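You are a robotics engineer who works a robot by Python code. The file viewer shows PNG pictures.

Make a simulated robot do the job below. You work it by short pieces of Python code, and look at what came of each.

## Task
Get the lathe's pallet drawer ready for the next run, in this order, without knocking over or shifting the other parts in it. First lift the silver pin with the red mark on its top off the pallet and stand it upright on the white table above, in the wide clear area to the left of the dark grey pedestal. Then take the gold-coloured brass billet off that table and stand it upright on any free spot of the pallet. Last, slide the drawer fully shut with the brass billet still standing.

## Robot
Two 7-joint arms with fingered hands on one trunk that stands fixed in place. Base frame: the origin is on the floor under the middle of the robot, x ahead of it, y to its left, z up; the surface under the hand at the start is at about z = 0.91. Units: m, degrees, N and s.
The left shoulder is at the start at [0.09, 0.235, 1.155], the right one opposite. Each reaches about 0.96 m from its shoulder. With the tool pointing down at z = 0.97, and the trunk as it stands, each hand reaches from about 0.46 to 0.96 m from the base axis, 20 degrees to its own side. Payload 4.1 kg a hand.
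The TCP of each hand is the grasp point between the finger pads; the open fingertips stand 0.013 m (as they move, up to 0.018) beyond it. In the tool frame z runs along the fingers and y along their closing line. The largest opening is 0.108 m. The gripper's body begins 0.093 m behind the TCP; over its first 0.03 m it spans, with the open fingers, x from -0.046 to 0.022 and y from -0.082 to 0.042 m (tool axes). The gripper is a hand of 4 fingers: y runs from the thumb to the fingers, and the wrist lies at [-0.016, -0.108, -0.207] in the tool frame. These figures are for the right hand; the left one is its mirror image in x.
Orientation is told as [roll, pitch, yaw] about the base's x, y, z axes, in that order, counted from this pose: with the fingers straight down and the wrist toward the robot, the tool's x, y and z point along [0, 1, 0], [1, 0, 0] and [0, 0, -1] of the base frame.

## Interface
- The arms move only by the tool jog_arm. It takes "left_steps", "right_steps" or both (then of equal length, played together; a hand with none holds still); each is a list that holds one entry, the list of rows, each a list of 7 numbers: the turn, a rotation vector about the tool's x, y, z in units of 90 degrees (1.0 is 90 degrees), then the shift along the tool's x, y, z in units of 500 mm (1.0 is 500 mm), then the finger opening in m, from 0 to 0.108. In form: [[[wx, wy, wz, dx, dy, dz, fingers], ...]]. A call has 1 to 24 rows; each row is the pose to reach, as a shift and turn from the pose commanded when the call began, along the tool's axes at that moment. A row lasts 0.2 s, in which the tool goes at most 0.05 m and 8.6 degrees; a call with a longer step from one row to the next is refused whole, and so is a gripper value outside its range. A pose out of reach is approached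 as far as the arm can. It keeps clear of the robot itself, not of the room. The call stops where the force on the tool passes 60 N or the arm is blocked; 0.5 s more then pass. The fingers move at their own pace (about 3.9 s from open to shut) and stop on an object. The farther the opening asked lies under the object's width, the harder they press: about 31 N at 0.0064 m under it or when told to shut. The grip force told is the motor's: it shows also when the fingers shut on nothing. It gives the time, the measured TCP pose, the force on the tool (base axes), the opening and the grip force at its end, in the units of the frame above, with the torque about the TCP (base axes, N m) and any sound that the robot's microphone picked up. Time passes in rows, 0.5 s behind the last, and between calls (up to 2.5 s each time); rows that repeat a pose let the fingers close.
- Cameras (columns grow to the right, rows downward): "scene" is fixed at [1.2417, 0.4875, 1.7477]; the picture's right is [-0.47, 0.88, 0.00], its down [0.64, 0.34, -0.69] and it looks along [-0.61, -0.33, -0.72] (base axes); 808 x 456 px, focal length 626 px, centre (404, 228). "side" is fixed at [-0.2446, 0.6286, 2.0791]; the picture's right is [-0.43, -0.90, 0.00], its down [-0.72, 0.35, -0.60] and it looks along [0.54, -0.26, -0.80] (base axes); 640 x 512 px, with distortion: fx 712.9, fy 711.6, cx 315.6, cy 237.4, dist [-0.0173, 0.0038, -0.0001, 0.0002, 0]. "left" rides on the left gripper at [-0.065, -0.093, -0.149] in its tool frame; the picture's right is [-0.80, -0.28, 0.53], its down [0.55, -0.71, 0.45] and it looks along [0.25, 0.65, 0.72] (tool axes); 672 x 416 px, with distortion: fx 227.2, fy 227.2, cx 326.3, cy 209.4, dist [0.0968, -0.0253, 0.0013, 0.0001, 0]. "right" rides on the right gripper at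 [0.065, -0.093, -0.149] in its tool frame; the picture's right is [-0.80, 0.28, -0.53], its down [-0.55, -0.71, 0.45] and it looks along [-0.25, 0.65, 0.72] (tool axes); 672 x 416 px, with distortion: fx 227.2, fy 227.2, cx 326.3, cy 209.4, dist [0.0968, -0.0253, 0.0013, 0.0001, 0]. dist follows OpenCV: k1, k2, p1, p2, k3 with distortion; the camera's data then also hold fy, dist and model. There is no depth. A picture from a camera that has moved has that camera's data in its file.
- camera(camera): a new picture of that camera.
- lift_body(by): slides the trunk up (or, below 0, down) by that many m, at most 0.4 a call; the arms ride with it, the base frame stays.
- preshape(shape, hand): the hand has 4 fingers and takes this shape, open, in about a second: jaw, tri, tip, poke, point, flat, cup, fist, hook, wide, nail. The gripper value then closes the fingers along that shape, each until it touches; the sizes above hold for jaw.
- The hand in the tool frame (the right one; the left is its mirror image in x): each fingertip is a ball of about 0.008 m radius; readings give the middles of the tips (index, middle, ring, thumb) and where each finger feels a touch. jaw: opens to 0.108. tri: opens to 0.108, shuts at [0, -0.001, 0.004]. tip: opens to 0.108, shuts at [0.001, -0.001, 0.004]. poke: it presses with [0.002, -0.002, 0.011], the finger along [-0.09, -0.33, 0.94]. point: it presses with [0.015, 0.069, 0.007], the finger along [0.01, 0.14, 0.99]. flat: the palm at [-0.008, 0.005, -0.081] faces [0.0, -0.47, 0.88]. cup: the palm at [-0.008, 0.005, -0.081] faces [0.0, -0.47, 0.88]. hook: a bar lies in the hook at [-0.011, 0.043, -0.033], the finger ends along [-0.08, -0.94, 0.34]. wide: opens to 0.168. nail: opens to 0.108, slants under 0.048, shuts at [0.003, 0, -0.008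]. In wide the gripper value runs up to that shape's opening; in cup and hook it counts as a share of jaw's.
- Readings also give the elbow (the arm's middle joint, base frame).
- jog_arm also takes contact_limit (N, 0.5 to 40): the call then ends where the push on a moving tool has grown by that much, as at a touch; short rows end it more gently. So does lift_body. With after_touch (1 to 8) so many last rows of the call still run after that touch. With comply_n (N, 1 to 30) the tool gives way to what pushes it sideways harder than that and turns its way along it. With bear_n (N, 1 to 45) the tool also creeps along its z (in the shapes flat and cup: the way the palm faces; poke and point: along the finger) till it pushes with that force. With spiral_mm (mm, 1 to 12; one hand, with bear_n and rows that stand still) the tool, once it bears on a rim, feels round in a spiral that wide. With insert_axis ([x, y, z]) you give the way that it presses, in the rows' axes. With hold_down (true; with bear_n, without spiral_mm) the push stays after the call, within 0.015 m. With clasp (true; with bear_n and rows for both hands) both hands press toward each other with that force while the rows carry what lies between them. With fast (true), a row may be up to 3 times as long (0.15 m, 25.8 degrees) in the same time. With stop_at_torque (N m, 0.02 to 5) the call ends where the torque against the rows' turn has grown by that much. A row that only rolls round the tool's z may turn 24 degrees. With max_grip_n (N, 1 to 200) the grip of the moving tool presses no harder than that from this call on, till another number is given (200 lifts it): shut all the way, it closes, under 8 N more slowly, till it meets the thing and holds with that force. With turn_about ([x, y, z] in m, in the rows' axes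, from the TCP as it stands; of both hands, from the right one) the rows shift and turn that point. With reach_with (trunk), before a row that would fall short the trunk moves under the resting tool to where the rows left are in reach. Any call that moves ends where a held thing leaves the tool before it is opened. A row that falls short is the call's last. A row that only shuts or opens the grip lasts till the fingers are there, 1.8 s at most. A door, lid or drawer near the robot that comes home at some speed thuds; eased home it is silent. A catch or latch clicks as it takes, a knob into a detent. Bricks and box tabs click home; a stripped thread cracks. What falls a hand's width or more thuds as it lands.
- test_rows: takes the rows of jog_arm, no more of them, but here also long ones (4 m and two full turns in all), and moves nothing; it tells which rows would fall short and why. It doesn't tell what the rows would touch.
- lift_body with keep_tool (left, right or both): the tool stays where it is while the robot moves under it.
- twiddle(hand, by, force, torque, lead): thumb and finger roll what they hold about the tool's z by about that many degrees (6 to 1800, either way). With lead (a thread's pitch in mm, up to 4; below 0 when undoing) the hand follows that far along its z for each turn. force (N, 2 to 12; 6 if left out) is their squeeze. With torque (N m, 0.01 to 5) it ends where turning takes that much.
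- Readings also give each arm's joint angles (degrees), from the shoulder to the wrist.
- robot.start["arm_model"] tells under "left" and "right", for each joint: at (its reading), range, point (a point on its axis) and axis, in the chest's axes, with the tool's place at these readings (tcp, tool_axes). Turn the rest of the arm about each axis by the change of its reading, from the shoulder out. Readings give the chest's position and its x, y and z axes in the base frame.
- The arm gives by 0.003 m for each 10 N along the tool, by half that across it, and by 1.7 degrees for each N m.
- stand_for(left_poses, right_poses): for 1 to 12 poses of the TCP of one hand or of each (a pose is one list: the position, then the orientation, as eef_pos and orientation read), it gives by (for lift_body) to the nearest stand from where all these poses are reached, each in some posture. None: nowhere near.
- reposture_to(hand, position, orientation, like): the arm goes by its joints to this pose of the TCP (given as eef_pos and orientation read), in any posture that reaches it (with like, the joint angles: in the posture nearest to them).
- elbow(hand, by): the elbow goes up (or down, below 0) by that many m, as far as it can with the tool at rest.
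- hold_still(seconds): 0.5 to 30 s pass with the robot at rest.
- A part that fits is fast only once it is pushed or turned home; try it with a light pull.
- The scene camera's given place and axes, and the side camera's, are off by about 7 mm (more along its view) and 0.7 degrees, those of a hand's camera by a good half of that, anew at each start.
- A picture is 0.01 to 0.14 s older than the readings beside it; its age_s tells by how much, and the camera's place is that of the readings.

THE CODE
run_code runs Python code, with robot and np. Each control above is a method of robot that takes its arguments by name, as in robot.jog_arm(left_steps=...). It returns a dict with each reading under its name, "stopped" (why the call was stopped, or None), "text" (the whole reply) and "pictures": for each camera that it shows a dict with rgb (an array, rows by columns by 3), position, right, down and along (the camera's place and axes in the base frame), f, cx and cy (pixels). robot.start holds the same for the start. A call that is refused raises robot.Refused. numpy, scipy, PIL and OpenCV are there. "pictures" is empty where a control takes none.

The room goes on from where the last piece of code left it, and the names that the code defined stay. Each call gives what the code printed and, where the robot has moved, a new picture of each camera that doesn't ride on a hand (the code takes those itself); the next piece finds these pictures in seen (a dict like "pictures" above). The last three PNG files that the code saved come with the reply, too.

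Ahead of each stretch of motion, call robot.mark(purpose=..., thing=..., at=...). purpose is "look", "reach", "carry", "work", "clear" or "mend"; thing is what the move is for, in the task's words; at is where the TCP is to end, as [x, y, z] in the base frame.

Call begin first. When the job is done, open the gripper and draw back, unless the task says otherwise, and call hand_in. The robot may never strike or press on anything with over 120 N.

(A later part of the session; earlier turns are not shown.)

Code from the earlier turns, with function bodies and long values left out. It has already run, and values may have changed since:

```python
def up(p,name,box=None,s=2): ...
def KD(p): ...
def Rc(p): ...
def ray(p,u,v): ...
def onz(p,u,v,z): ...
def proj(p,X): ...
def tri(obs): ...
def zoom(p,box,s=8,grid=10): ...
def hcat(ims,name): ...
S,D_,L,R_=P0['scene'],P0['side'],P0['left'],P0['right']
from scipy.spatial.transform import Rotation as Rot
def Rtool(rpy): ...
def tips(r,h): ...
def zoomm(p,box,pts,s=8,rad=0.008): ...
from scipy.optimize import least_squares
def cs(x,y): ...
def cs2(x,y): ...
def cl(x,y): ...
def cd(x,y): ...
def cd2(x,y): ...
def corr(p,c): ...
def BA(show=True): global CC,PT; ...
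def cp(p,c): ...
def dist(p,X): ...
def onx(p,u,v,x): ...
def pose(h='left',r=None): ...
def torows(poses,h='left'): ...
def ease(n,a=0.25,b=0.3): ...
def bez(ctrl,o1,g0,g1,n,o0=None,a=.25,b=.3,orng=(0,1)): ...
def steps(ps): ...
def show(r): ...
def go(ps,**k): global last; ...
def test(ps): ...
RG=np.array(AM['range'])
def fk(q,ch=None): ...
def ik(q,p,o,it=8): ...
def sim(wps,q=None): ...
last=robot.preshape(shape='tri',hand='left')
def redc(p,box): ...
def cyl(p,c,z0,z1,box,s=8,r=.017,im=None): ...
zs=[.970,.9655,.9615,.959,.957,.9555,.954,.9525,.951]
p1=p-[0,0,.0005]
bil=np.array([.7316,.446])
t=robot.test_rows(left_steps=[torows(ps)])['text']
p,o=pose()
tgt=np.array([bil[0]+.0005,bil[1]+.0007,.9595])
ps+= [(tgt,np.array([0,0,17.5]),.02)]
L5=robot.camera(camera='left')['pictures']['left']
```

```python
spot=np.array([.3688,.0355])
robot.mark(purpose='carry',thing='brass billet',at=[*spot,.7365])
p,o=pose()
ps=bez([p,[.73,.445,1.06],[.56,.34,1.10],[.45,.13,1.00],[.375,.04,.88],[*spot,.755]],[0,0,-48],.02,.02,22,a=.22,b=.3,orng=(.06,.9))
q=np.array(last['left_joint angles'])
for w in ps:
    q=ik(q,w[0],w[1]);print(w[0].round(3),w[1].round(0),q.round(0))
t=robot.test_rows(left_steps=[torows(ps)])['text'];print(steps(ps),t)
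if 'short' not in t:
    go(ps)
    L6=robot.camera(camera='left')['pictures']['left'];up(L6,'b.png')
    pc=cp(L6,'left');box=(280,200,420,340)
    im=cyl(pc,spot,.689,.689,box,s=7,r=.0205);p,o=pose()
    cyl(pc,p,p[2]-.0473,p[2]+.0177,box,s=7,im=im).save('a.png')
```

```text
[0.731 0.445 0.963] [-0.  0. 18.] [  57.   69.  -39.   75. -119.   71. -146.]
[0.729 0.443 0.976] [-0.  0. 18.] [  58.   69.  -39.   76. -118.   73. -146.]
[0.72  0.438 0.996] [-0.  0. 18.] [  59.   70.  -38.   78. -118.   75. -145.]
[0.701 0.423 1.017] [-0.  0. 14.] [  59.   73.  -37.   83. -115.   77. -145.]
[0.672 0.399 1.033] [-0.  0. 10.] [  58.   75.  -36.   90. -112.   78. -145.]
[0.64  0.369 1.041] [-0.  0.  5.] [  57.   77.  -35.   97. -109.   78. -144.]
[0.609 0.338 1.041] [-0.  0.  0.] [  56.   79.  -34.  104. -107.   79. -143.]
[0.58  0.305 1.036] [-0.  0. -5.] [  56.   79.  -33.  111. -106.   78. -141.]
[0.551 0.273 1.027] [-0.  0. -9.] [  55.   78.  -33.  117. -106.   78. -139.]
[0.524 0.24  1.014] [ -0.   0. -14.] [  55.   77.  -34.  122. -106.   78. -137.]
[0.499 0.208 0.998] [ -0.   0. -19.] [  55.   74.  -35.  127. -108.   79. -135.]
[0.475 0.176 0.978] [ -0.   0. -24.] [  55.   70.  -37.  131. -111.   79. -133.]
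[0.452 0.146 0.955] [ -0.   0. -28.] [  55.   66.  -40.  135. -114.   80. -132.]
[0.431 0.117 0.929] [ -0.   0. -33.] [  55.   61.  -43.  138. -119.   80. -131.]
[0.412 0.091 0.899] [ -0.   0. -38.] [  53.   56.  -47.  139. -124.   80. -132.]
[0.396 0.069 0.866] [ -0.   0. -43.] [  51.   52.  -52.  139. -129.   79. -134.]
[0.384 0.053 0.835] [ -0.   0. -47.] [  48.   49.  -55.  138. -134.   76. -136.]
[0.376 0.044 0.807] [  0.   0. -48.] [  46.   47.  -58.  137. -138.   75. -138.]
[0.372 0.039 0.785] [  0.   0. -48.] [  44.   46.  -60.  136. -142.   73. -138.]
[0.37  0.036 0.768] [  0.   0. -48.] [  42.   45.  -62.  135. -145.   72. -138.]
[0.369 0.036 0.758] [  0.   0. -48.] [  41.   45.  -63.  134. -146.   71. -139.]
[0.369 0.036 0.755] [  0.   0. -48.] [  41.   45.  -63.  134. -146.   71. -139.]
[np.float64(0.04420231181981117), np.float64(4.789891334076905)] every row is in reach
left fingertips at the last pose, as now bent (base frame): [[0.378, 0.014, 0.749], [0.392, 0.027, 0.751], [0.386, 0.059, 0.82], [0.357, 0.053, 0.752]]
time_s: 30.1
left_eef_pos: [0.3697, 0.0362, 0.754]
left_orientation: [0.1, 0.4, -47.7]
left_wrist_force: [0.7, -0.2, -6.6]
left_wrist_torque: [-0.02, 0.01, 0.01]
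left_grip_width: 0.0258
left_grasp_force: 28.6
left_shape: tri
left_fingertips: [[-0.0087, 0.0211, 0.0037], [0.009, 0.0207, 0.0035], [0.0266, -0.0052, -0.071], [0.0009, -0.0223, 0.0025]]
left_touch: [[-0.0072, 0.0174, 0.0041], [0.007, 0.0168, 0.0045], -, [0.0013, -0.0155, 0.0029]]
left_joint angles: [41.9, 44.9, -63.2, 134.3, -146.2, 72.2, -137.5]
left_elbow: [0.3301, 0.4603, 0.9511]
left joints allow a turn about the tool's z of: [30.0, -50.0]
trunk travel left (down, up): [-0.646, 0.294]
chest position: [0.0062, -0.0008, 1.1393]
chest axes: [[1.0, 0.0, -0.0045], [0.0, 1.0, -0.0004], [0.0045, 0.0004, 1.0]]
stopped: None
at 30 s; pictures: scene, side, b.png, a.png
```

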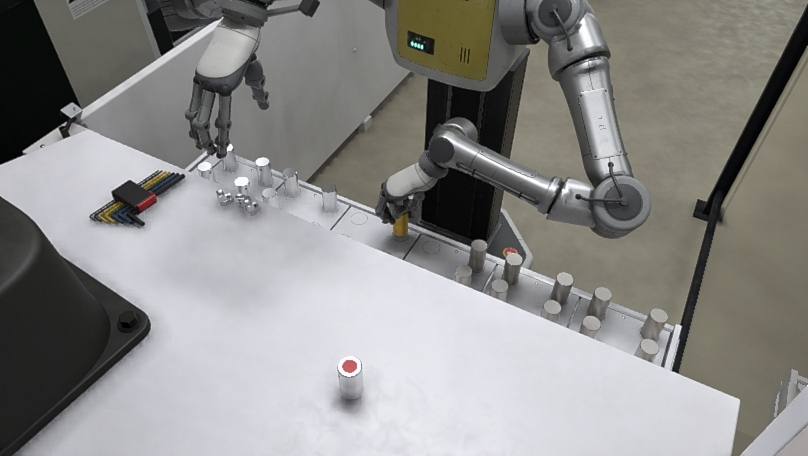

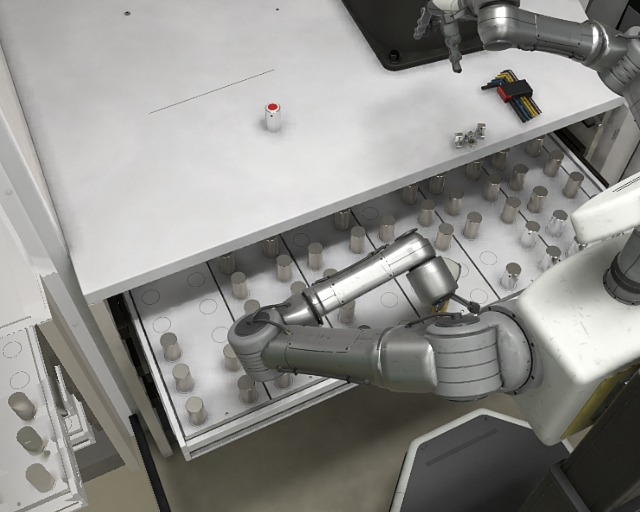

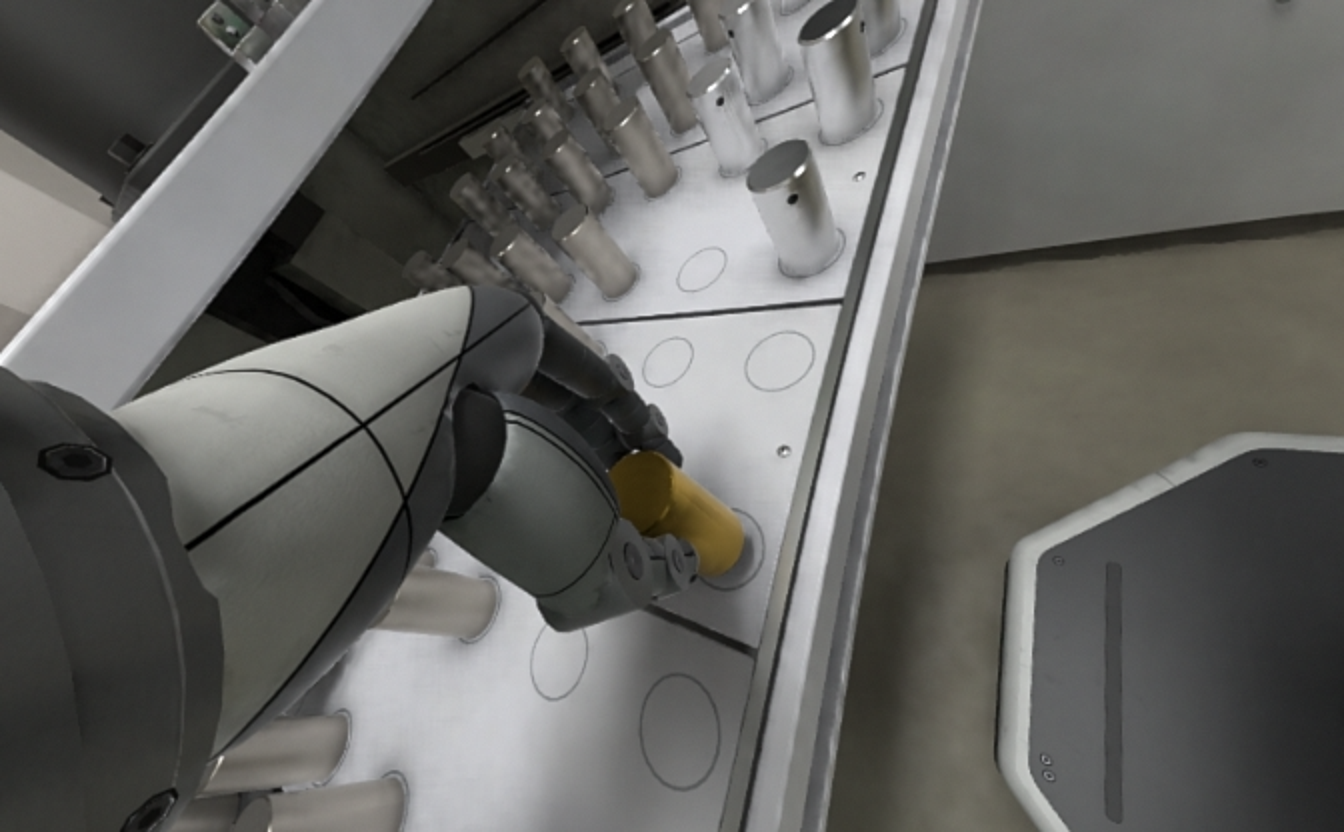

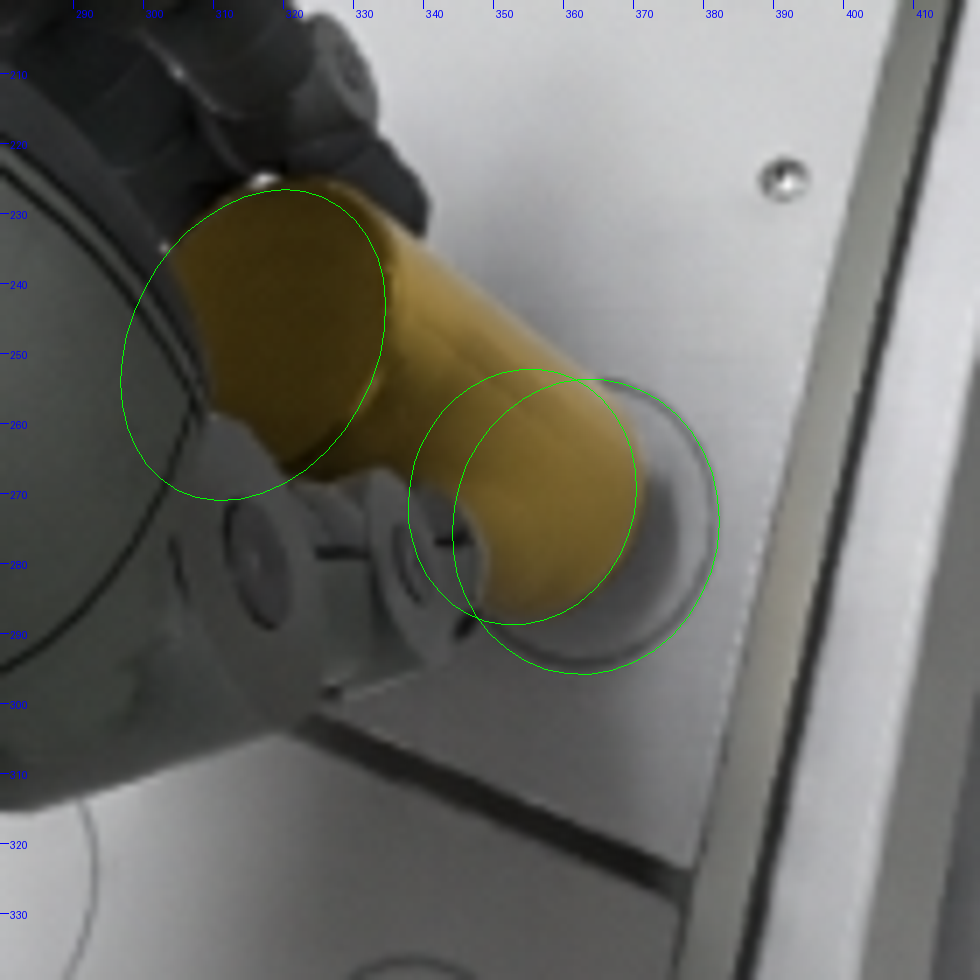

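```python
p,o=pose()
zs=[.7495,.745,.7415,.739,.7372,.7357,.7342,.7327,.7312,.730]
go([(np.array([.369,.0362,z]),o,.02) for z in zs],contact_limit=5.5)
L7=robot.camera(camera='left')['pictures']['left'];up(L7,'a.png',box=(240,160,440,350),s=5)
# geometry of fixed rail ends and finger joints
Dc=cp(D_,'side')
def ony(p,u,v,y):
    o,d=ray(p,u,v);return o+d*(y-o[1])/d[1]
for z in (.66,.69,.72): print(z,onz(Dc,118,328,z),onz(Dc,126,325,z),onz(Dc,585,148,z))
print('leg',[ony(Dc,*uv,.722) for uv in [(88,306),(130,390),cd(330,638)]],onz(Dc,*cd(330,638),0))
pc=cp(L7,'left');p,o=pose();Rt=Rtool(o)
for uv in [(352,127),(450,250)]:
    oo,d=ray(pc,240+uv[0]/5,160+uv[1]/5);oo=Rt.T@(oo-p);d=Rt.T@d
    print([ (oo+d*(x-oo[0])/d[0]).round(3) for x in(-.017,-.021)])
```

```text
time_s: 32.2
left_eef_pos: [0.3708, 0.0356, 0.737]
left_orientation: [0.1, 0.4, -47.7]
left_wrist_force: [-0.3, 0.8, -3.4]
left_wrist_torque: [-0.01, 0.0, 0.02]
left_grip_width: 0.026
left_grasp_force: 28.8
left_shape: tri
left_fingertips: [[-0.0087, 0.0211, 0.0037], [0.0086, 0.0211, 0.0038], [0.0266, -0.0052, -0.071], [0.0012, -0.0216, 0.003]]
left_touch: [[-0.007, 0.0165, 0.0032], [0.0076, 0.0169, 0.0037], -, [0.0011, -0.0173, 0.0033]]
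left_joint angles: [40.6, 44.7, -64.5, 133.0, -148.3, 70.5, -137.9]
left_elbow: [0.3235, 0.4578, 0.9394]
left joints allow a turn about the tool's z of: [30.0, -50.0]
trunk travel left (down, up): [-0.646, 0.294]
chest position: [0.0059, -0.0007, 1.1393]
chest axes: [[1.0, 0.0, -0.0042], [0.0, 1.0, -0.0004], [0.0042, 0.0004, 1.0]]
stopped in row 8 (left hand): the force on the tool changed by as much as was asked; the commanded pose now lies on the row's line, as far along as the tool got
stopped: stopped in row 8 (left hand): the force on the tool changed by as much as was asked; the commanded pose now lies on the row's line, as far along as the tool got
0.66 [0.66   0.6949 0.66  ] [0.6597 0.6763 0.66  ] [ 0.6569 -0.6159  0.66  ]
0.69 [0.6409 0.6936 0.69  ] [0.6406 0.6753 0.69  ] [ 0.6379 -0.5896  0.69  ]
0.72 [0.6217 0.6922 0.72  ] [0.6215 0.6743 0.72  ] [ 0.6188 -0.5633  0.72  ]
leg [array([0.5715, 0.722 , 0.9103]), array([0.5707, 0.722 , 0.5293]), array([ 0.612 ,  0.722 , -0.0364])] [0.5972 0.7204 0.    ]
[array([-0.017,  0.053, -0.023]), array([-0.021,  0.041, -0.033])]
[array([-0.017,  0.039,  0.002]), array([-0.021,  0.028, -0.011])]
at 32 s; pictures: scene, side, a.png
```

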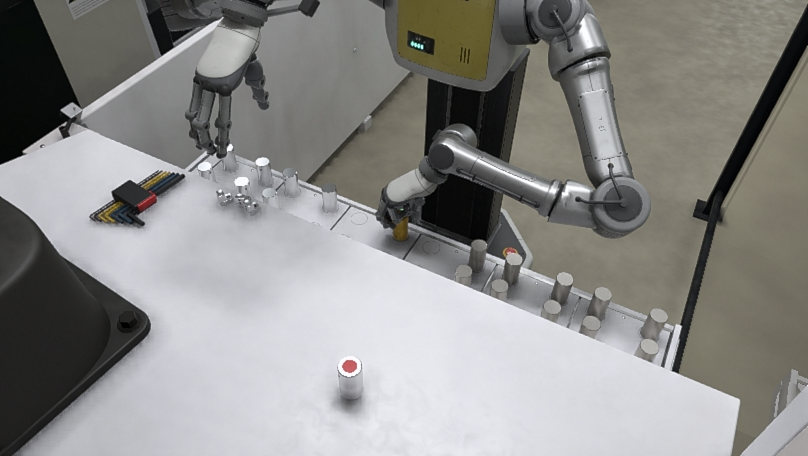

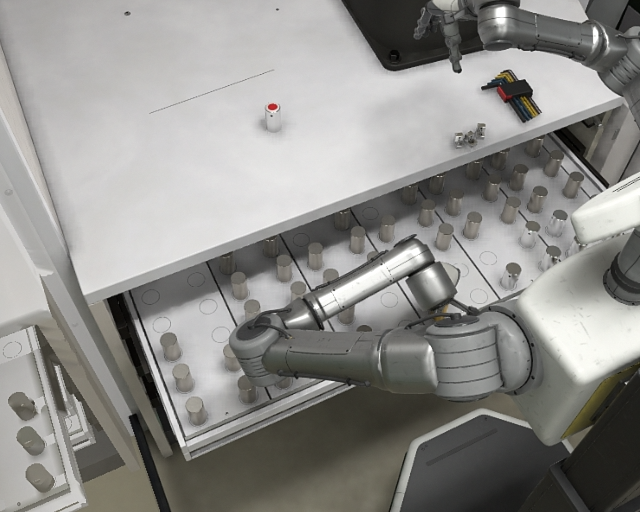

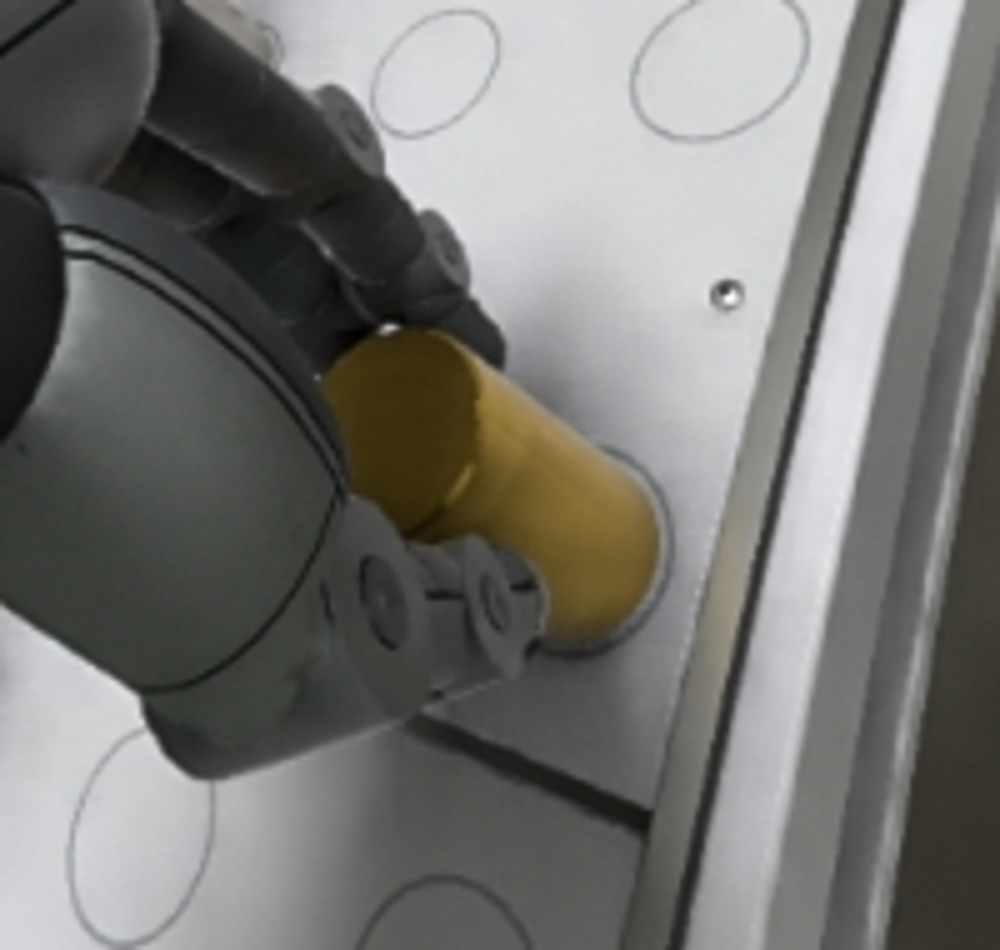

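```python
p,o=pose()
def cand(y,ori,z=.645,x0=.265,mid=(.285,.06,.765),om=None):
    ori=np.array(ori,float);om=(o*.6+ori*.4) if om is None else om
    return [([p[0],p[1],.785],o),(mid,om),([x0,(y+mid[1])/2+.01,.70],(om+ori)/2),([x0,y,z],ori),([.35,y,z],ori),([.45,y,z],ori),([.55,y,z],ori),([.64,y,z],ori)]
for y,ori,om in [(.12,[0,-20,-42],None),(.11,[0,-20,-50],np.array([0,-5,-55.])),(.11,[0,-15,-35],np.array([0,-3,-52.])),(.11,[0,-15,-25],np.array([0,-3,-52.])),(.11,[0,-25,-40],np.array([0,-3,-52.]))]:
    W=cand(y,ori,om=om);print('---',y,ori);sim(W)
    test([(np.array(a),b,.06) for a,b in W])
```

```text
--- 0.12 [0, -20, -42]
[0.3708 0.0356 0.785 ] [  0.1   0.4 -47.7] [  45.   45.  -61.  136. -142.   74. -137.] elbow [0.34 0.46 0.97] wr [0.31 0.13 0.99]
[0.285 0.06  0.765] [  0.06  -7.76 -45.42] [  29.   50.  -66.  151. -166.   75. -131.] elbow [0.26 0.5  0.92] wr [0.2  0.17 0.96]
[0.265 0.1   0.7  ] [  0.03 -13.88 -43.71] [  15.   60.  -71.  147. -187.   54. -127.] elbow [0.16 0.55 0.94] wr [0.16 0.22 0.88]
[0.265 0.12  0.645] [  0. -20. -42.] [   4.   61.  -69.  138. -205.   39. -119.] elbow [0.1  0.56 0.93] wr [0.15 0.25 0.8 ]
[0.35  0.12  0.645] [  0. -20. -42.] [  17.   60.  -68.  131. -194.   37. -118.] elbow [0.17 0.55 0.94] wr [0.23 0.25 0.8 ]
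[0.45  0.12  0.645] [  0. -20. -42.] [  30.   58.  -70.  119. -183.   30. -118.] elbow [0.25 0.53 0.96] wr [0.33 0.25 0.8 ]
[0.55  0.12  0.645] [  0. -20. -42.] [  43.   54.  -76.  104. -175.   21. -117.] elbow [0.31 0.5  0.99] wr [0.43 0.25 0.8 ]
[0.64  0.12  0.645] [  0. -20. -42.] [  55.   48.  -84.   86. -169.   11. -115.] elbow [0.37 0.46 1.02] wr [0.52 0.25 0.8 ]
[0.1   8.471] left hand would fall short: row 2, 3, 4 (row 2: joint 4, 7 at its end (1 is at the shoulder); short by 0.044 m and 4.0 degrees; another posture of the arm reaches the last pose; with reach_with the robot looks for a place from which the rows are in reach)
left fingertips at the last pose, as now bent (base frame): [[0.649, 0.099, 0.649], [0.661, 0.112, 0.65], [0.636, 0.159, 0.71], [0.626, 0.133, 0.635]]
--- 0.11 [0, -20, -50]
[0.3708 0.0356 0.785 ] [  0.1   0.4 -47.7] [  45.   45.  -61.  136. -142.   74. -137.] elbow [0.34 0.46 0.97] wr [0.31 0.13 0.99]
[0.285 0.06  0.765] [  0.  -5. -55.] [  34.   52.  -67.  148. -155.   67. -139.] elbow [0.28 0.5  0.95] wr [0.23 0.17 0.96]
[0.265 0.095 0.7  ] [  0.  -12.5 -52.5] [  19.   61.  -70.  144. -176.   47. -137.] elbow [0.18 0.55 0.95] wr [0.19 0.22 0.88]
[0.265 0.11  0.645] [  0. -20. -50.] [   5.   61.  -66.  135. -195.   31. -130.] elbow [0.11 0.56 0.94] wr [0.17 0.25 0.8 ]
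[0.35  0.11  0.645] [  0. -20. -50.] [  19.   60.  -68.  128. -184.   28. -129.] elbow [0.18 0.55 0.95] wr [0.25 0.25 0.8 ]
[0.45  0.11  0.645] [  0. -20. -50.] [  34.   58.  -73.  115. -175.   21. -127.] elbow [0.26 0.53 0.97] wr [0.35 0.25 0.8 ]
[0.55  0.11  0.645] [  0. -20. -50.] [  48.   54.  -81.   99. -167.   12. -125.] elbow [0.33 0.49 1.  ] wr [0.45 0.25 0.8 ]
[0.64  0.11  0.645] [  0. -20. -50.] [  60.   47.  -90.   81. -164.    1. -119.] elbow [0.39 0.44 1.03] wr [0.54 0.25 0.8 ]
[0.1   9.082] left hand would fall short: row 2, 3 (row 2: joint 4, 7 at its end (1 is at the shoulder); short by 0.023 m and 3.0 degrees; another posture of the arm reaches the last pose; with reach_with the robot looks for a place from which the rows are in reach)
left fingertips at the last pose, as now bent (base frame): [[0.646, 0.087, 0.649], [0.66, 0.099, 0.65], [0.642, 0.149, 0.71], [0.628, 0.125, 0.635]]
--- 0.11 [0, -15, -35]
[0.3708 0.0356 0.785 ] [  0.1   0.4 -47.7] [  45.   45.  -61.  136. -142.   74. -137.] elbow [0.34 0.46 0.97] wr [0.31 0.13 0.99]
[0.285 0.06  0.765] [  0.  -3. -52.] [  35.   50.  -66.  148. -155.   73. -136.] elbow [0.29 0.49 0.94] wr [0.22 0.16 0.97]
[0.265 0.095 0.7  ] [  0.   -9.  -43.5] [  18.   57.  -69.  146. -179.   60. -131.] elbow [0.18 0.54 0.93] wr [0.18 0.2  0.89]
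[0.265 0.11  0.645] [  0. -15. -35.] [   4.   56.  -68.  140. -200.   52. -122.] elbow [0.11 0.54 0.91] wr [0.14 0.21 0.82]
[0.35  0.11  0.645] [  0. -15. -35.] [  16.   55.  -66.  132. -188.   49. -122.] elbow [0.17 0.53 0.92] wr [0.23 0.21 0.82]
[0.45  0.11  0.645] [  0. -15. -35.] [  28.   54.  -66.  120. -176.   42. -123.] elbow [0.25 0.52 0.94] wr [0.33 0.21 0.82]
[0.55  0.11  0.645] [  0. -15. -35.] [  40.   51.  -70.  104. -165.   33. -125.] elbow [0.31 0.49 0.97] wr [0.43 0.21 0.82]
[0.64  0.11  0.645] [  0. -15. -35.] [  52.   46.  -78.   86. -155.   22. -127.] elbow [0.37 0.45 1.  ] wr [0.52 0.21 0.82]
[ 0.1   10.401] left hand would fall short: row 2, 3, 4 (row 2: joint 4 at its end (1 is at the shoulder); short by 0.03 m and 2.0 degrees; another posture of the arm reaches the last pose; with reach_with the robot looks for a place from which the rows are in reach)
left fingertips at the last pose, as now bent (base frame): [[0.652, 0.09, 0.647], [0.662, 0.105, 0.648], [0.636, 0.145, 0.713], [0.623, 0.122, 0.637]]
--- 0.11 [0, -15, -25]
[0.3708 0.0356 0.785 ] [  0.1   0.4 -47.7] [  45.   45.  -61.  136. -142.   74. -137.] elbow [0.34 0.46 0.97] wr [0.31 0.13 0.99]
[0.285 0.06  0.765] [  0.  -3. -52.] [  35.   50.  -66.  148. -155.   73. -136.] elbow [0.29 0.49 0.94] wr [0.22 0.16 0.97]
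[0.265 0.095 0.7  ] [  0.   -9.  -38.5] [  15.   55.  -69.  147. -183.   65. -128.] elbow [0.17 0.53 0.91] wr [0.17 0.19 0.89]
[0.265 0.11  0.645] [  0. -15. -25.] [   0.   52.  -67.  141. -206.   61. -118.] elbow [0.08 0.52 0.88] wr [0.13 0.19 0.82]
[0.35  0.11  0.645] [  0. -15. -25.] [  11.   51.  -63.  134. -193.   59. -118.] elbow [0.15 0.52 0.89] wr [0.21 0.19 0.82]
[0.45  0.11  0.645] [  0. -15. -25.] [  23.   50.  -62.  123. -181.   53. -118.] elbow [0.22 0.5  0.91] wr [0.31 0.19 0.82]
[0.55  0.11  0.645] [  0. -15. -25.] [  34.   48.  -62.  108. -171.   44. -121.] elbow [0.29 0.48 0.93] wr [0.41 0.19 0.82]
[0.64  0.11  0.645] [  0. -15. -25.] [  44.   44.  -66.   90. -162.   35. -125.] elbow [0.34 0.45 0.96] wr [0.5  0.19 0.82]
[ 0.1   14.768] left hand would fall short: row 2, 3, 4, 5, 6 (row 2: joint 4 at its end (1 is at the shoulder); short by 0.03 m and 2.0 degrees; another posture of the arm reaches the last pose; with reach_with the robot looks for a place from which the rows are in reach)
left fingertips at the last pose, as now bent (base frame): [[0.655, 0.092, 0.647], [0.662, 0.108, 0.648], [0.63, 0.144, 0.713], [0.621, 0.119, 0.637]]
--- 0.11 [0, -25, -40]
[0.3708 0.0356 0.785 ] [  0.1   0.4 -47.7] [  45.   45.  -61.  136. -142.   74. -137.] elbow [0.34 0.46 0.97] wr [0.31 0.13 0.99]
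[0.285 0.06  0.765] [  0.  -3. -52.] [  35.   50.  -66.  148. -155.   73. -136.] elbow [0.29 0.49 0.94] wr [0.22 0.16 0.97]
[0.265 0.095 0.7  ] [  0. -14. -46.] [  15.   60.  -69.  146. -185.   52. -131.] elbow [0.16 0.55 0.94] wr [0.17 0.22 0.87]
[0.265 0.11  0.645] [  0. -25. -40.] [  -4.   58.  -63.  137. -213.   35. -118.] elbow [0.06 0.55 0.92] wr [0.13 0.24 0.79]
[0.35  0.11  0.645] [  0. -25. -40.] [   9.   57.  -63.  131. -202.   34. -117.] elbow [0.14 0.54 0.92] wr [0.22 0.24 0.79]
[0.45  0.11  0.645] [  0. -25. -40.] [  23.   55.  -64.  120. -191.   29. -116.] elbow [0.21 0.53 0.93] wr [0.32 0.24 0.79]
[0.55  0.11  0.645] [  0. -25. -40.] [  36.   52.  -68.  105. -184.   22. -114.] elbow [0.28 0.5  0.96] wr [0.42 0.24 0.79]
[0.64  0.11  0.645] [  0. -25. -40.] [  47.   48.  -74.   89. -179.   13. -112.] elbow [0.34 0.47 0.98] wr [0.51 0.24 0.79]
[ 0.1   12.526] left hand would fall short: row 2, 3, 4 (row 2: joint 4 at its end (1 is at the shoulder); short by 0.03 m and 2.0 degrees; another posture of the arm reaches the last pose; with reach_with the robot looks for a place from which the rows are in reach)
left fingertips at the last pose, as now bent (base frame): [[0.65, 0.089, 0.651], [0.661, 0.103, 0.652], [0.63, 0.152, 0.708], [0.626, 0.122, 0.633]]
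at 32 s; pictures: scene, side
```

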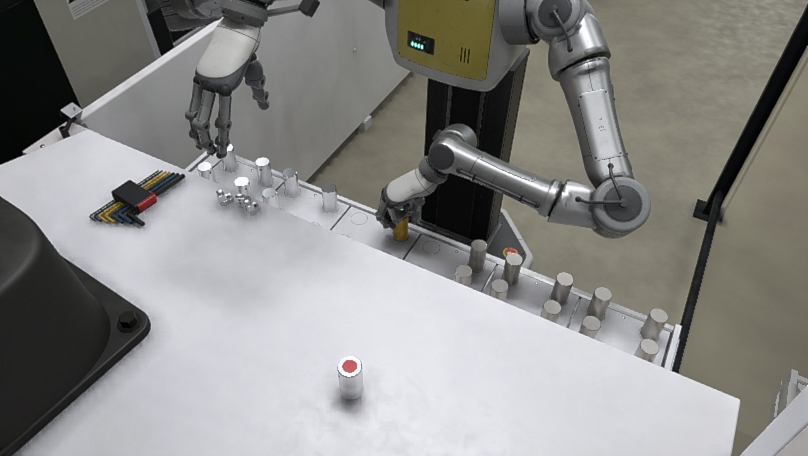

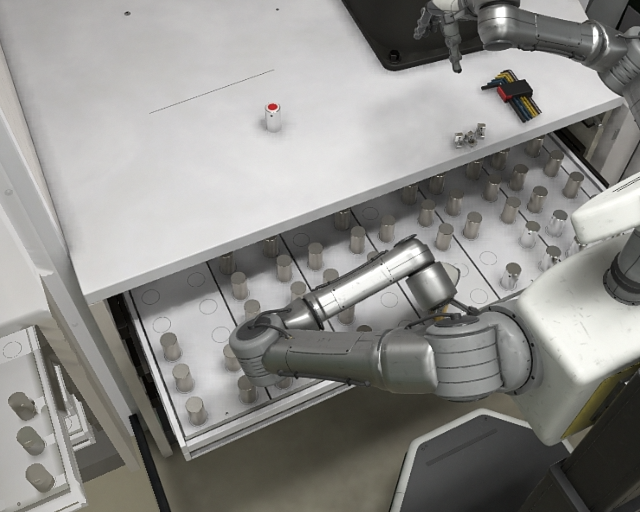

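```python
def best(pp,oo,q0):
    Rt=Rtool(oo);mid=RG.mean(1);half=(RG[:,1]-RG[:,0])/2
    def f(q):
        x,Rm,_,_=fk(q)
        return np.r_[1000*(x-pp),300*Rot.from_matrix(Rt@Rm.T).as_rotvec(),np.exp(-(half-abs(q-mid))/15)]
    return least_squares(f,q0).x
for dz,y,ori in [(.06,.11,[0,-15,-45]),(.06,.11,[0,-20,-45]),(.06,.11,[0,-15,-35]),(.06,.11,[-10,-15,-45]),(.06,.11,[10,-15,-45]),(.08,.11,[0,-20,-35])]:
    W=cand(y,ori,x0=.27,mid=(.29,.055,.765),om=np.array([0,-2,-50.]))[1:];W=[(np.array(a)-[0,0,dz],b) for a,b in W]
    print('---',dz,y,ori);q=np.array(last['left_joint angles'])
    for a,b in W:
        q=best(a,b,q);P=fk(q)[2]+[0,0,dz];print(q.round(0),P[3].round(2),P[5].round(2))
    test([(np.array(a),b,.06) for a,b in W])
```

```text
--- 0.06 0.11 [0, -15, -45]
[  13.   44.  -53.  139. -158.   69. -156.] [0.17 0.48 0.92] [0.23 0.15 0.97]
[  -7.   48.  -46.  132. -164.   45. -167.] [0.05 0.51 0.93] [0.19 0.2  0.89]
[ -14.   47.  -44.  120. -166.   25. -171.] [0.   0.5  0.93] [0.17 0.23 0.82]
[   0.   48.  -48.  114. -161.   26. -166.] [0.09 0.51 0.93] [0.25 0.23 0.82]
[  18.   48.  -57.  103. -155.   22. -159.] [0.2  0.5  0.95] [0.35 0.23 0.82]
[  38.   47.  -72.   88. -147.   14. -153.] [0.3  0.47 1.  ] [0.45 0.23 0.82]
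[  56.   40.  -93.   69. -137.   -0. -145.] [0.39 0.41 1.06] [0.54 0.23 0.82]
[0.1   6.964] every row is in reach
left fingertips at the last pose, as now bent (base frame): [[0.648, 0.088, 0.587], [0.661, 0.101, 0.588], [0.642, 0.145, 0.653], [0.626, 0.124, 0.577]]
--- 0.06 0.11 [0, -20, -45]
[  13.   44.  -53.  139. -158.   69. -156.] [0.17 0.48 0.92] [0.23 0.15 0.97]
[  -8.   48.  -45.  131. -164.   41. -168.] [0.04 0.51 0.93] [0.18 0.21 0.88]
[ -16.   47.  -43.  118. -166.   16. -172.] [-0.01  0.5   0.94] [0.16 0.24 0.8 ]
[  -3.   48.  -47.  113. -161.   18. -167.] [0.07 0.51 0.93] [0.24 0.24 0.8 ]
[  15.   48.  -54.  102. -156.   16. -162.] [0.18 0.5  0.94] [0.34 0.24 0.8 ]
[  33.   46.  -67.   87. -149.    9. -155.] [0.28 0.48 0.98] [0.44 0.24 0.8 ]
[  51.   41.  -86.   69. -139.   -3. -149.] [0.37 0.43 1.03] [0.53 0.24 0.8 ]
[0.1  9.34] every row is in reach
left fingertips at the last pose, as now bent (base frame): [[0.648, 0.088, 0.589], [0.661, 0.101, 0.59], [0.638, 0.149, 0.65], [0.627, 0.124, 0.575]]
--- 0.06 0.11 [0, -15, -35]
[  13.   44.  -53.  139. -158.   69. -156.] [0.17 0.48 0.92] [0.23 0.15 0.97]
[ -13.   44.  -41.  133. -166.   47. -169.] [0.01 0.49 0.92] [0.18 0.2  0.89]
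[ -25.   38.  -34.  122. -169.   27. -174.] [-0.07  0.45  0.91] [0.15 0.21 0.82]
[ -12.   39.  -36.  116. -165.   31. -169.] [0.02 0.46 0.9 ] [0.23 0.21 0.82]
[   5.   40.  -41.  106. -160.   31. -163.] [0.13 0.47 0.9 ] [0.33 0.21 0.82]
[  23.   41.  -52.   92. -154.   26. -157.] [0.24 0.46 0.94] [0.43 0.21 0.82]
[  42.   40.  -68.   74. -145.   16. -150.] [0.34 0.43 0.99] [0.52 0.21 0.82]
[0.1   9.922] left hand would fall short: row 3, 4 (row 3: joint 5, 7 at its end (1 is at the shoulder); short by 0.049 m and 9.0 degrees; another posture of the arm reaches the last pose; with reach_with the robot looks for a place from which the rows are in reach)
left fingertips at the last pose, as now bent (base frame): [[0.652, 0.09, 0.587], [0.662, 0.104, 0.588], [0.636, 0.145, 0.653], [0.624, 0.122, 0.577]]
--- 0.06 0.11 [-10, -15, -45]
[  13.   44.  -53.  139. -158.   69. -156.] [0.17 0.48 0.92] [0.23 0.15 0.97]
[  -1.   52.  -50.  130. -158.   41. -162.] [0.08 0.52 0.95] [0.2  0.22 0.89]
[  -2.   54.  -54.  116. -157.   17. -163.] [0.07 0.53 0.96] [0.2  0.26 0.81]
[  12.   54.  -61.  109. -151.   15. -158.] [0.16 0.53 0.97] [0.28 0.26 0.81]
[  32.   53.  -74.   97. -144.    9. -151.] [0.26 0.51 1.  ] [0.38 0.26 0.81]
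[  53.   47.  -95.   80. -135.   -4. -144.] [0.36 0.45 1.06] [0.48 0.26 0.81]
[  67.   35. -115.   60. -130.  -19. -128.] [0.43 0.37 1.09] [0.57 0.26 0.81]
[0.1   8.436] every row is in reach
left fingertips at the last pose, as now bent (base frame): [[0.648, 0.088, 0.589], [0.661, 0.1, 0.586], [0.652, 0.152, 0.647], [0.626, 0.124, 0.577]]
--- 0.06 0.11 [10, -15, -45]
[  13.   44.  -53.  139. -158.   69. -156.] [0.17 0.48 0.92] [0.23 0.15 0.97]
[ -11.   44.  -43.  134. -169.   48. -172.] [0.02 0.49 0.92] [0.18 0.19 0.89]
[ -24.   39.  -36.  123. -175.   28. -180.] [-0.06  0.46  0.91] [0.14 0.21 0.82]
[ -10.   40.  -39.  118. -171.   32. -175.] [0.03 0.47 0.9 ] [0.22 0.21 0.82]
[   7.   41.  -44.  108. -165.   32. -168.] [0.14 0.47 0.91] [0.32 0.21 0.82]
[  25.   42.  -54.   94. -159.   26. -162.] [0.25 0.46 0.94] [0.42 0.21 0.82]
[  42.   40.  -68.   76. -151.   17. -156.] [0.34 0.43 0.99] [0.51 0.21 0.82]
[0.1   8.863] left hand would fall short: row 2, 3, 4, 5 (row 2: joint 5, 7 at its end (1 is at the shoulder); short by 0.02 m and 3.0 degrees; another posture of the arm reaches the last pose; with reach_with the robot looks for a place from which the rows are in reach)
left fingertips at the last pose, as now bent (base frame): [[0.649, 0.088, 0.586], [0.661, 0.101, 0.589], [0.633, 0.136, 0.656], [0.626, 0.125, 0.577]]
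--- 0.08 0.11 [0, -20, -35]
[  11.   44.  -54.  136. -160.   66. -158.] [0.16 0.48 0.94] [0.23 0.15 0.97]
[ -15.   43.  -41.  129. -167.   40. -170.] [-0.    0.48  0.94] [0.17 0.2  0.88]
[ -26.   37.  -34.  115. -169.   16. -176.] [-0.07  0.45  0.93] [0.14 0.22 0.8 ]
[ -14.   38.  -36.  111. -166.   20. -172.] [0.   0.46 0.91] [0.22 0.22 0.8 ]
[   2.   38.  -40.  101. -161.   21. -166.] [0.11 0.46 0.91] [0.32 0.22 0.8 ]
[  19.   39.  -49.   88. -156.   17. -161.] [0.22 0.45 0.94] [0.42 0.22 0.8 ]
[  36.   37.  -63.   70. -148.    9. -154.] [0.31 0.43 0.98] [0.51 0.22 0.8 ]
[ 0.1  11.71] left hand would fall short: row 3, 4 (row 3: joint 5, 7 at its end (1 is at the shoulder); short by 0.058 m and 12.0 degrees; another posture of the arm reaches the last pose; with reach_with the robot looks for a place from which the rows are in reach)
left fingertips at the last pose, as now bent (base frame): [[0.652, 0.09, 0.569], [0.662, 0.105, 0.57], [0.631, 0.148, 0.63], [0.624, 0.121, 0.555]]
at 32 s; pictures: scene, side
```

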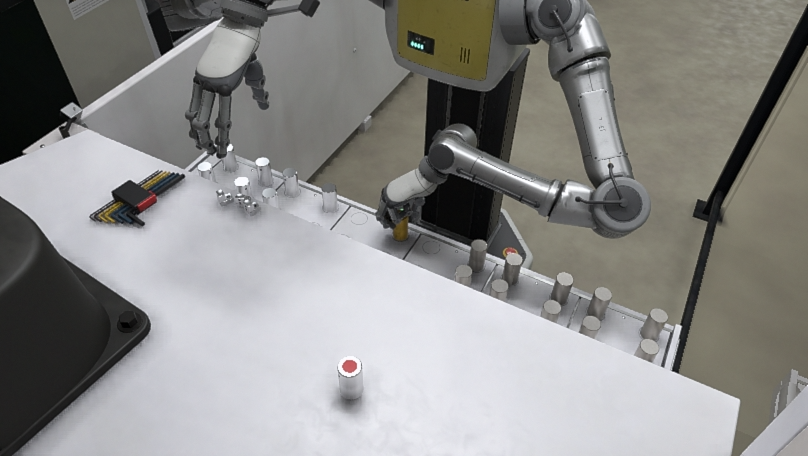

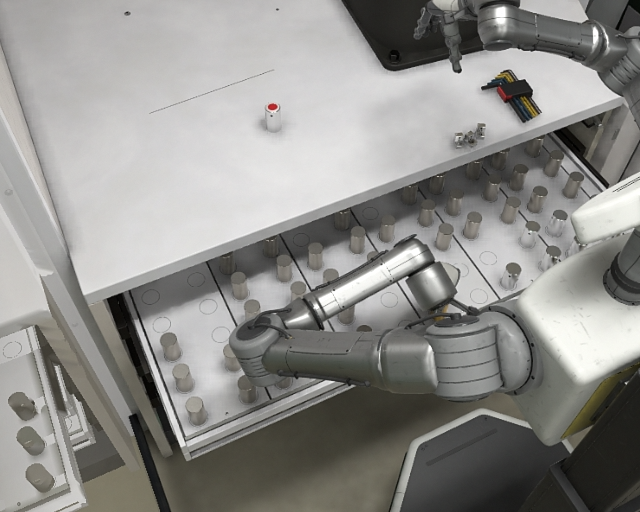

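```python
p,o=pose()
robot.mark(purpose='clear',thing='brass billet',at=[p[0],p[1],.797])
go([(p-[0,0,.0007],o,.058)])
last=robot.lift_body(by=.06);show(last)
L8=robot.camera(camera='left')['pictures']['left'];up(L8,'a.png')
S8=robot.camera(camera='scene')['pictures']['scene'];D8=robot.camera(camera='side')['pictures']['side']
CH=np.array(last['chest position'])
x,Rm,P,A=fk(last['left_joint angles']);print(x,P,A)
pts=[P[3],P[4],P[5],P[6]]+[P[5]+A[5]*k for k in(.05,.1)]
hcat([zoomm(cp(S8,'scene'),(360,70,670,240),pts,4)],'b.png');hcat([zoomm(cp(D8,'side'),(210,190,500,380),pts,4)],'c.png')
```

```text
time_s: 34.1
left_eef_pos: [0.3691, 0.0365, 0.7356]
left_orientation: [0.1, 0.4, -47.7]
left_wrist_force: [-0.6, 0.4, -0.2]
left_wrist_torque: [0.0, 0.04, -0.01]
left_grip_width: 0.058
left_grasp_force: 0.1
left_shape: tri
left_fingertips: [[-0.0099, 0.0375, 0.0039], [0.009, 0.0371, 0.0037], [0.0269, -0.0066, -0.06], [0.0042, -0.0372, 0.004]]
left_joint angles: [40.5, 44.7, -64.6, 132.9, -148.4, 70.4, -138.0]
left_elbow: [0.3235, 0.4578, 0.9394]
left joints allow a turn about the tool's z of: [30.0, -50.0]
trunk travel left (down, up): [-0.646, 0.294]
chest position: [0.0057, -0.0008, 1.1393]
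chest axes: [[1.0, 0.0, -0.0041], [0.0, 1.0, -0.0003], [0.0041, 0.0003, 1.0]]
stopped: None
time_s: 35.4
left_eef_pos: [0.3699, 0.0365, 0.7957]
left_orientation: [0.1, 0.3, -47.7]
left_wrist_force: [0.2, -0.1, 0.4]
left_wrist_torque: [0.0, 0.02, 0.0]
left_grip_width: 0.058
left_grasp_force: 0.1
left_shape: tri
left_fingertips: [[-0.0099, 0.0375, 0.0039], [0.009, 0.0371, 0.0037], [0.0269, -0.0066, -0.06], [0.0042, -0.0372, 0.004]]
left_joint angles: [40.5, 44.7, -64.6, 132.7, -148.4, 70.2, -138.1]
left_elbow: [0.3225, 0.46, 1.0012]
trunk travel left (down, up): [-0.706, 0.234]
chest position: [0.0052, -0.0006, 1.1992]
chest axes: [[1.0, 0.0, -0.0044], [0.0, 1.0, -0.0003], [0.0044, 0.0003, 1.0]]
stopped: None
[0.3677 0.0335 0.7972] [[0.0707 0.1637 1.1995]
 [0.085  0.2357 1.2045]
 [0.1511 0.3093 1.1462]
 [0.3243 0.4571 1.0014]
 [0.3554 0.3514 0.9989]
 [0.307  0.1228 1.0049]
 [0.3293 0.0987 0.9608]] [[-0.0001 -0.9553 -0.2956]
 [ 0.7604 -0.192   0.6204]
 [-0.5761 -0.6405  0.5079]
 [-0.5583 -0.1455 -0.8168]
 [-0.048   0.9885 -0.1433]
 [ 0.9096  0.1025  0.4028]
 [-0.4047  0.4393  0.802 ]]
at 35 s; pictures: scene, side, a.png, b.png, c.png
```

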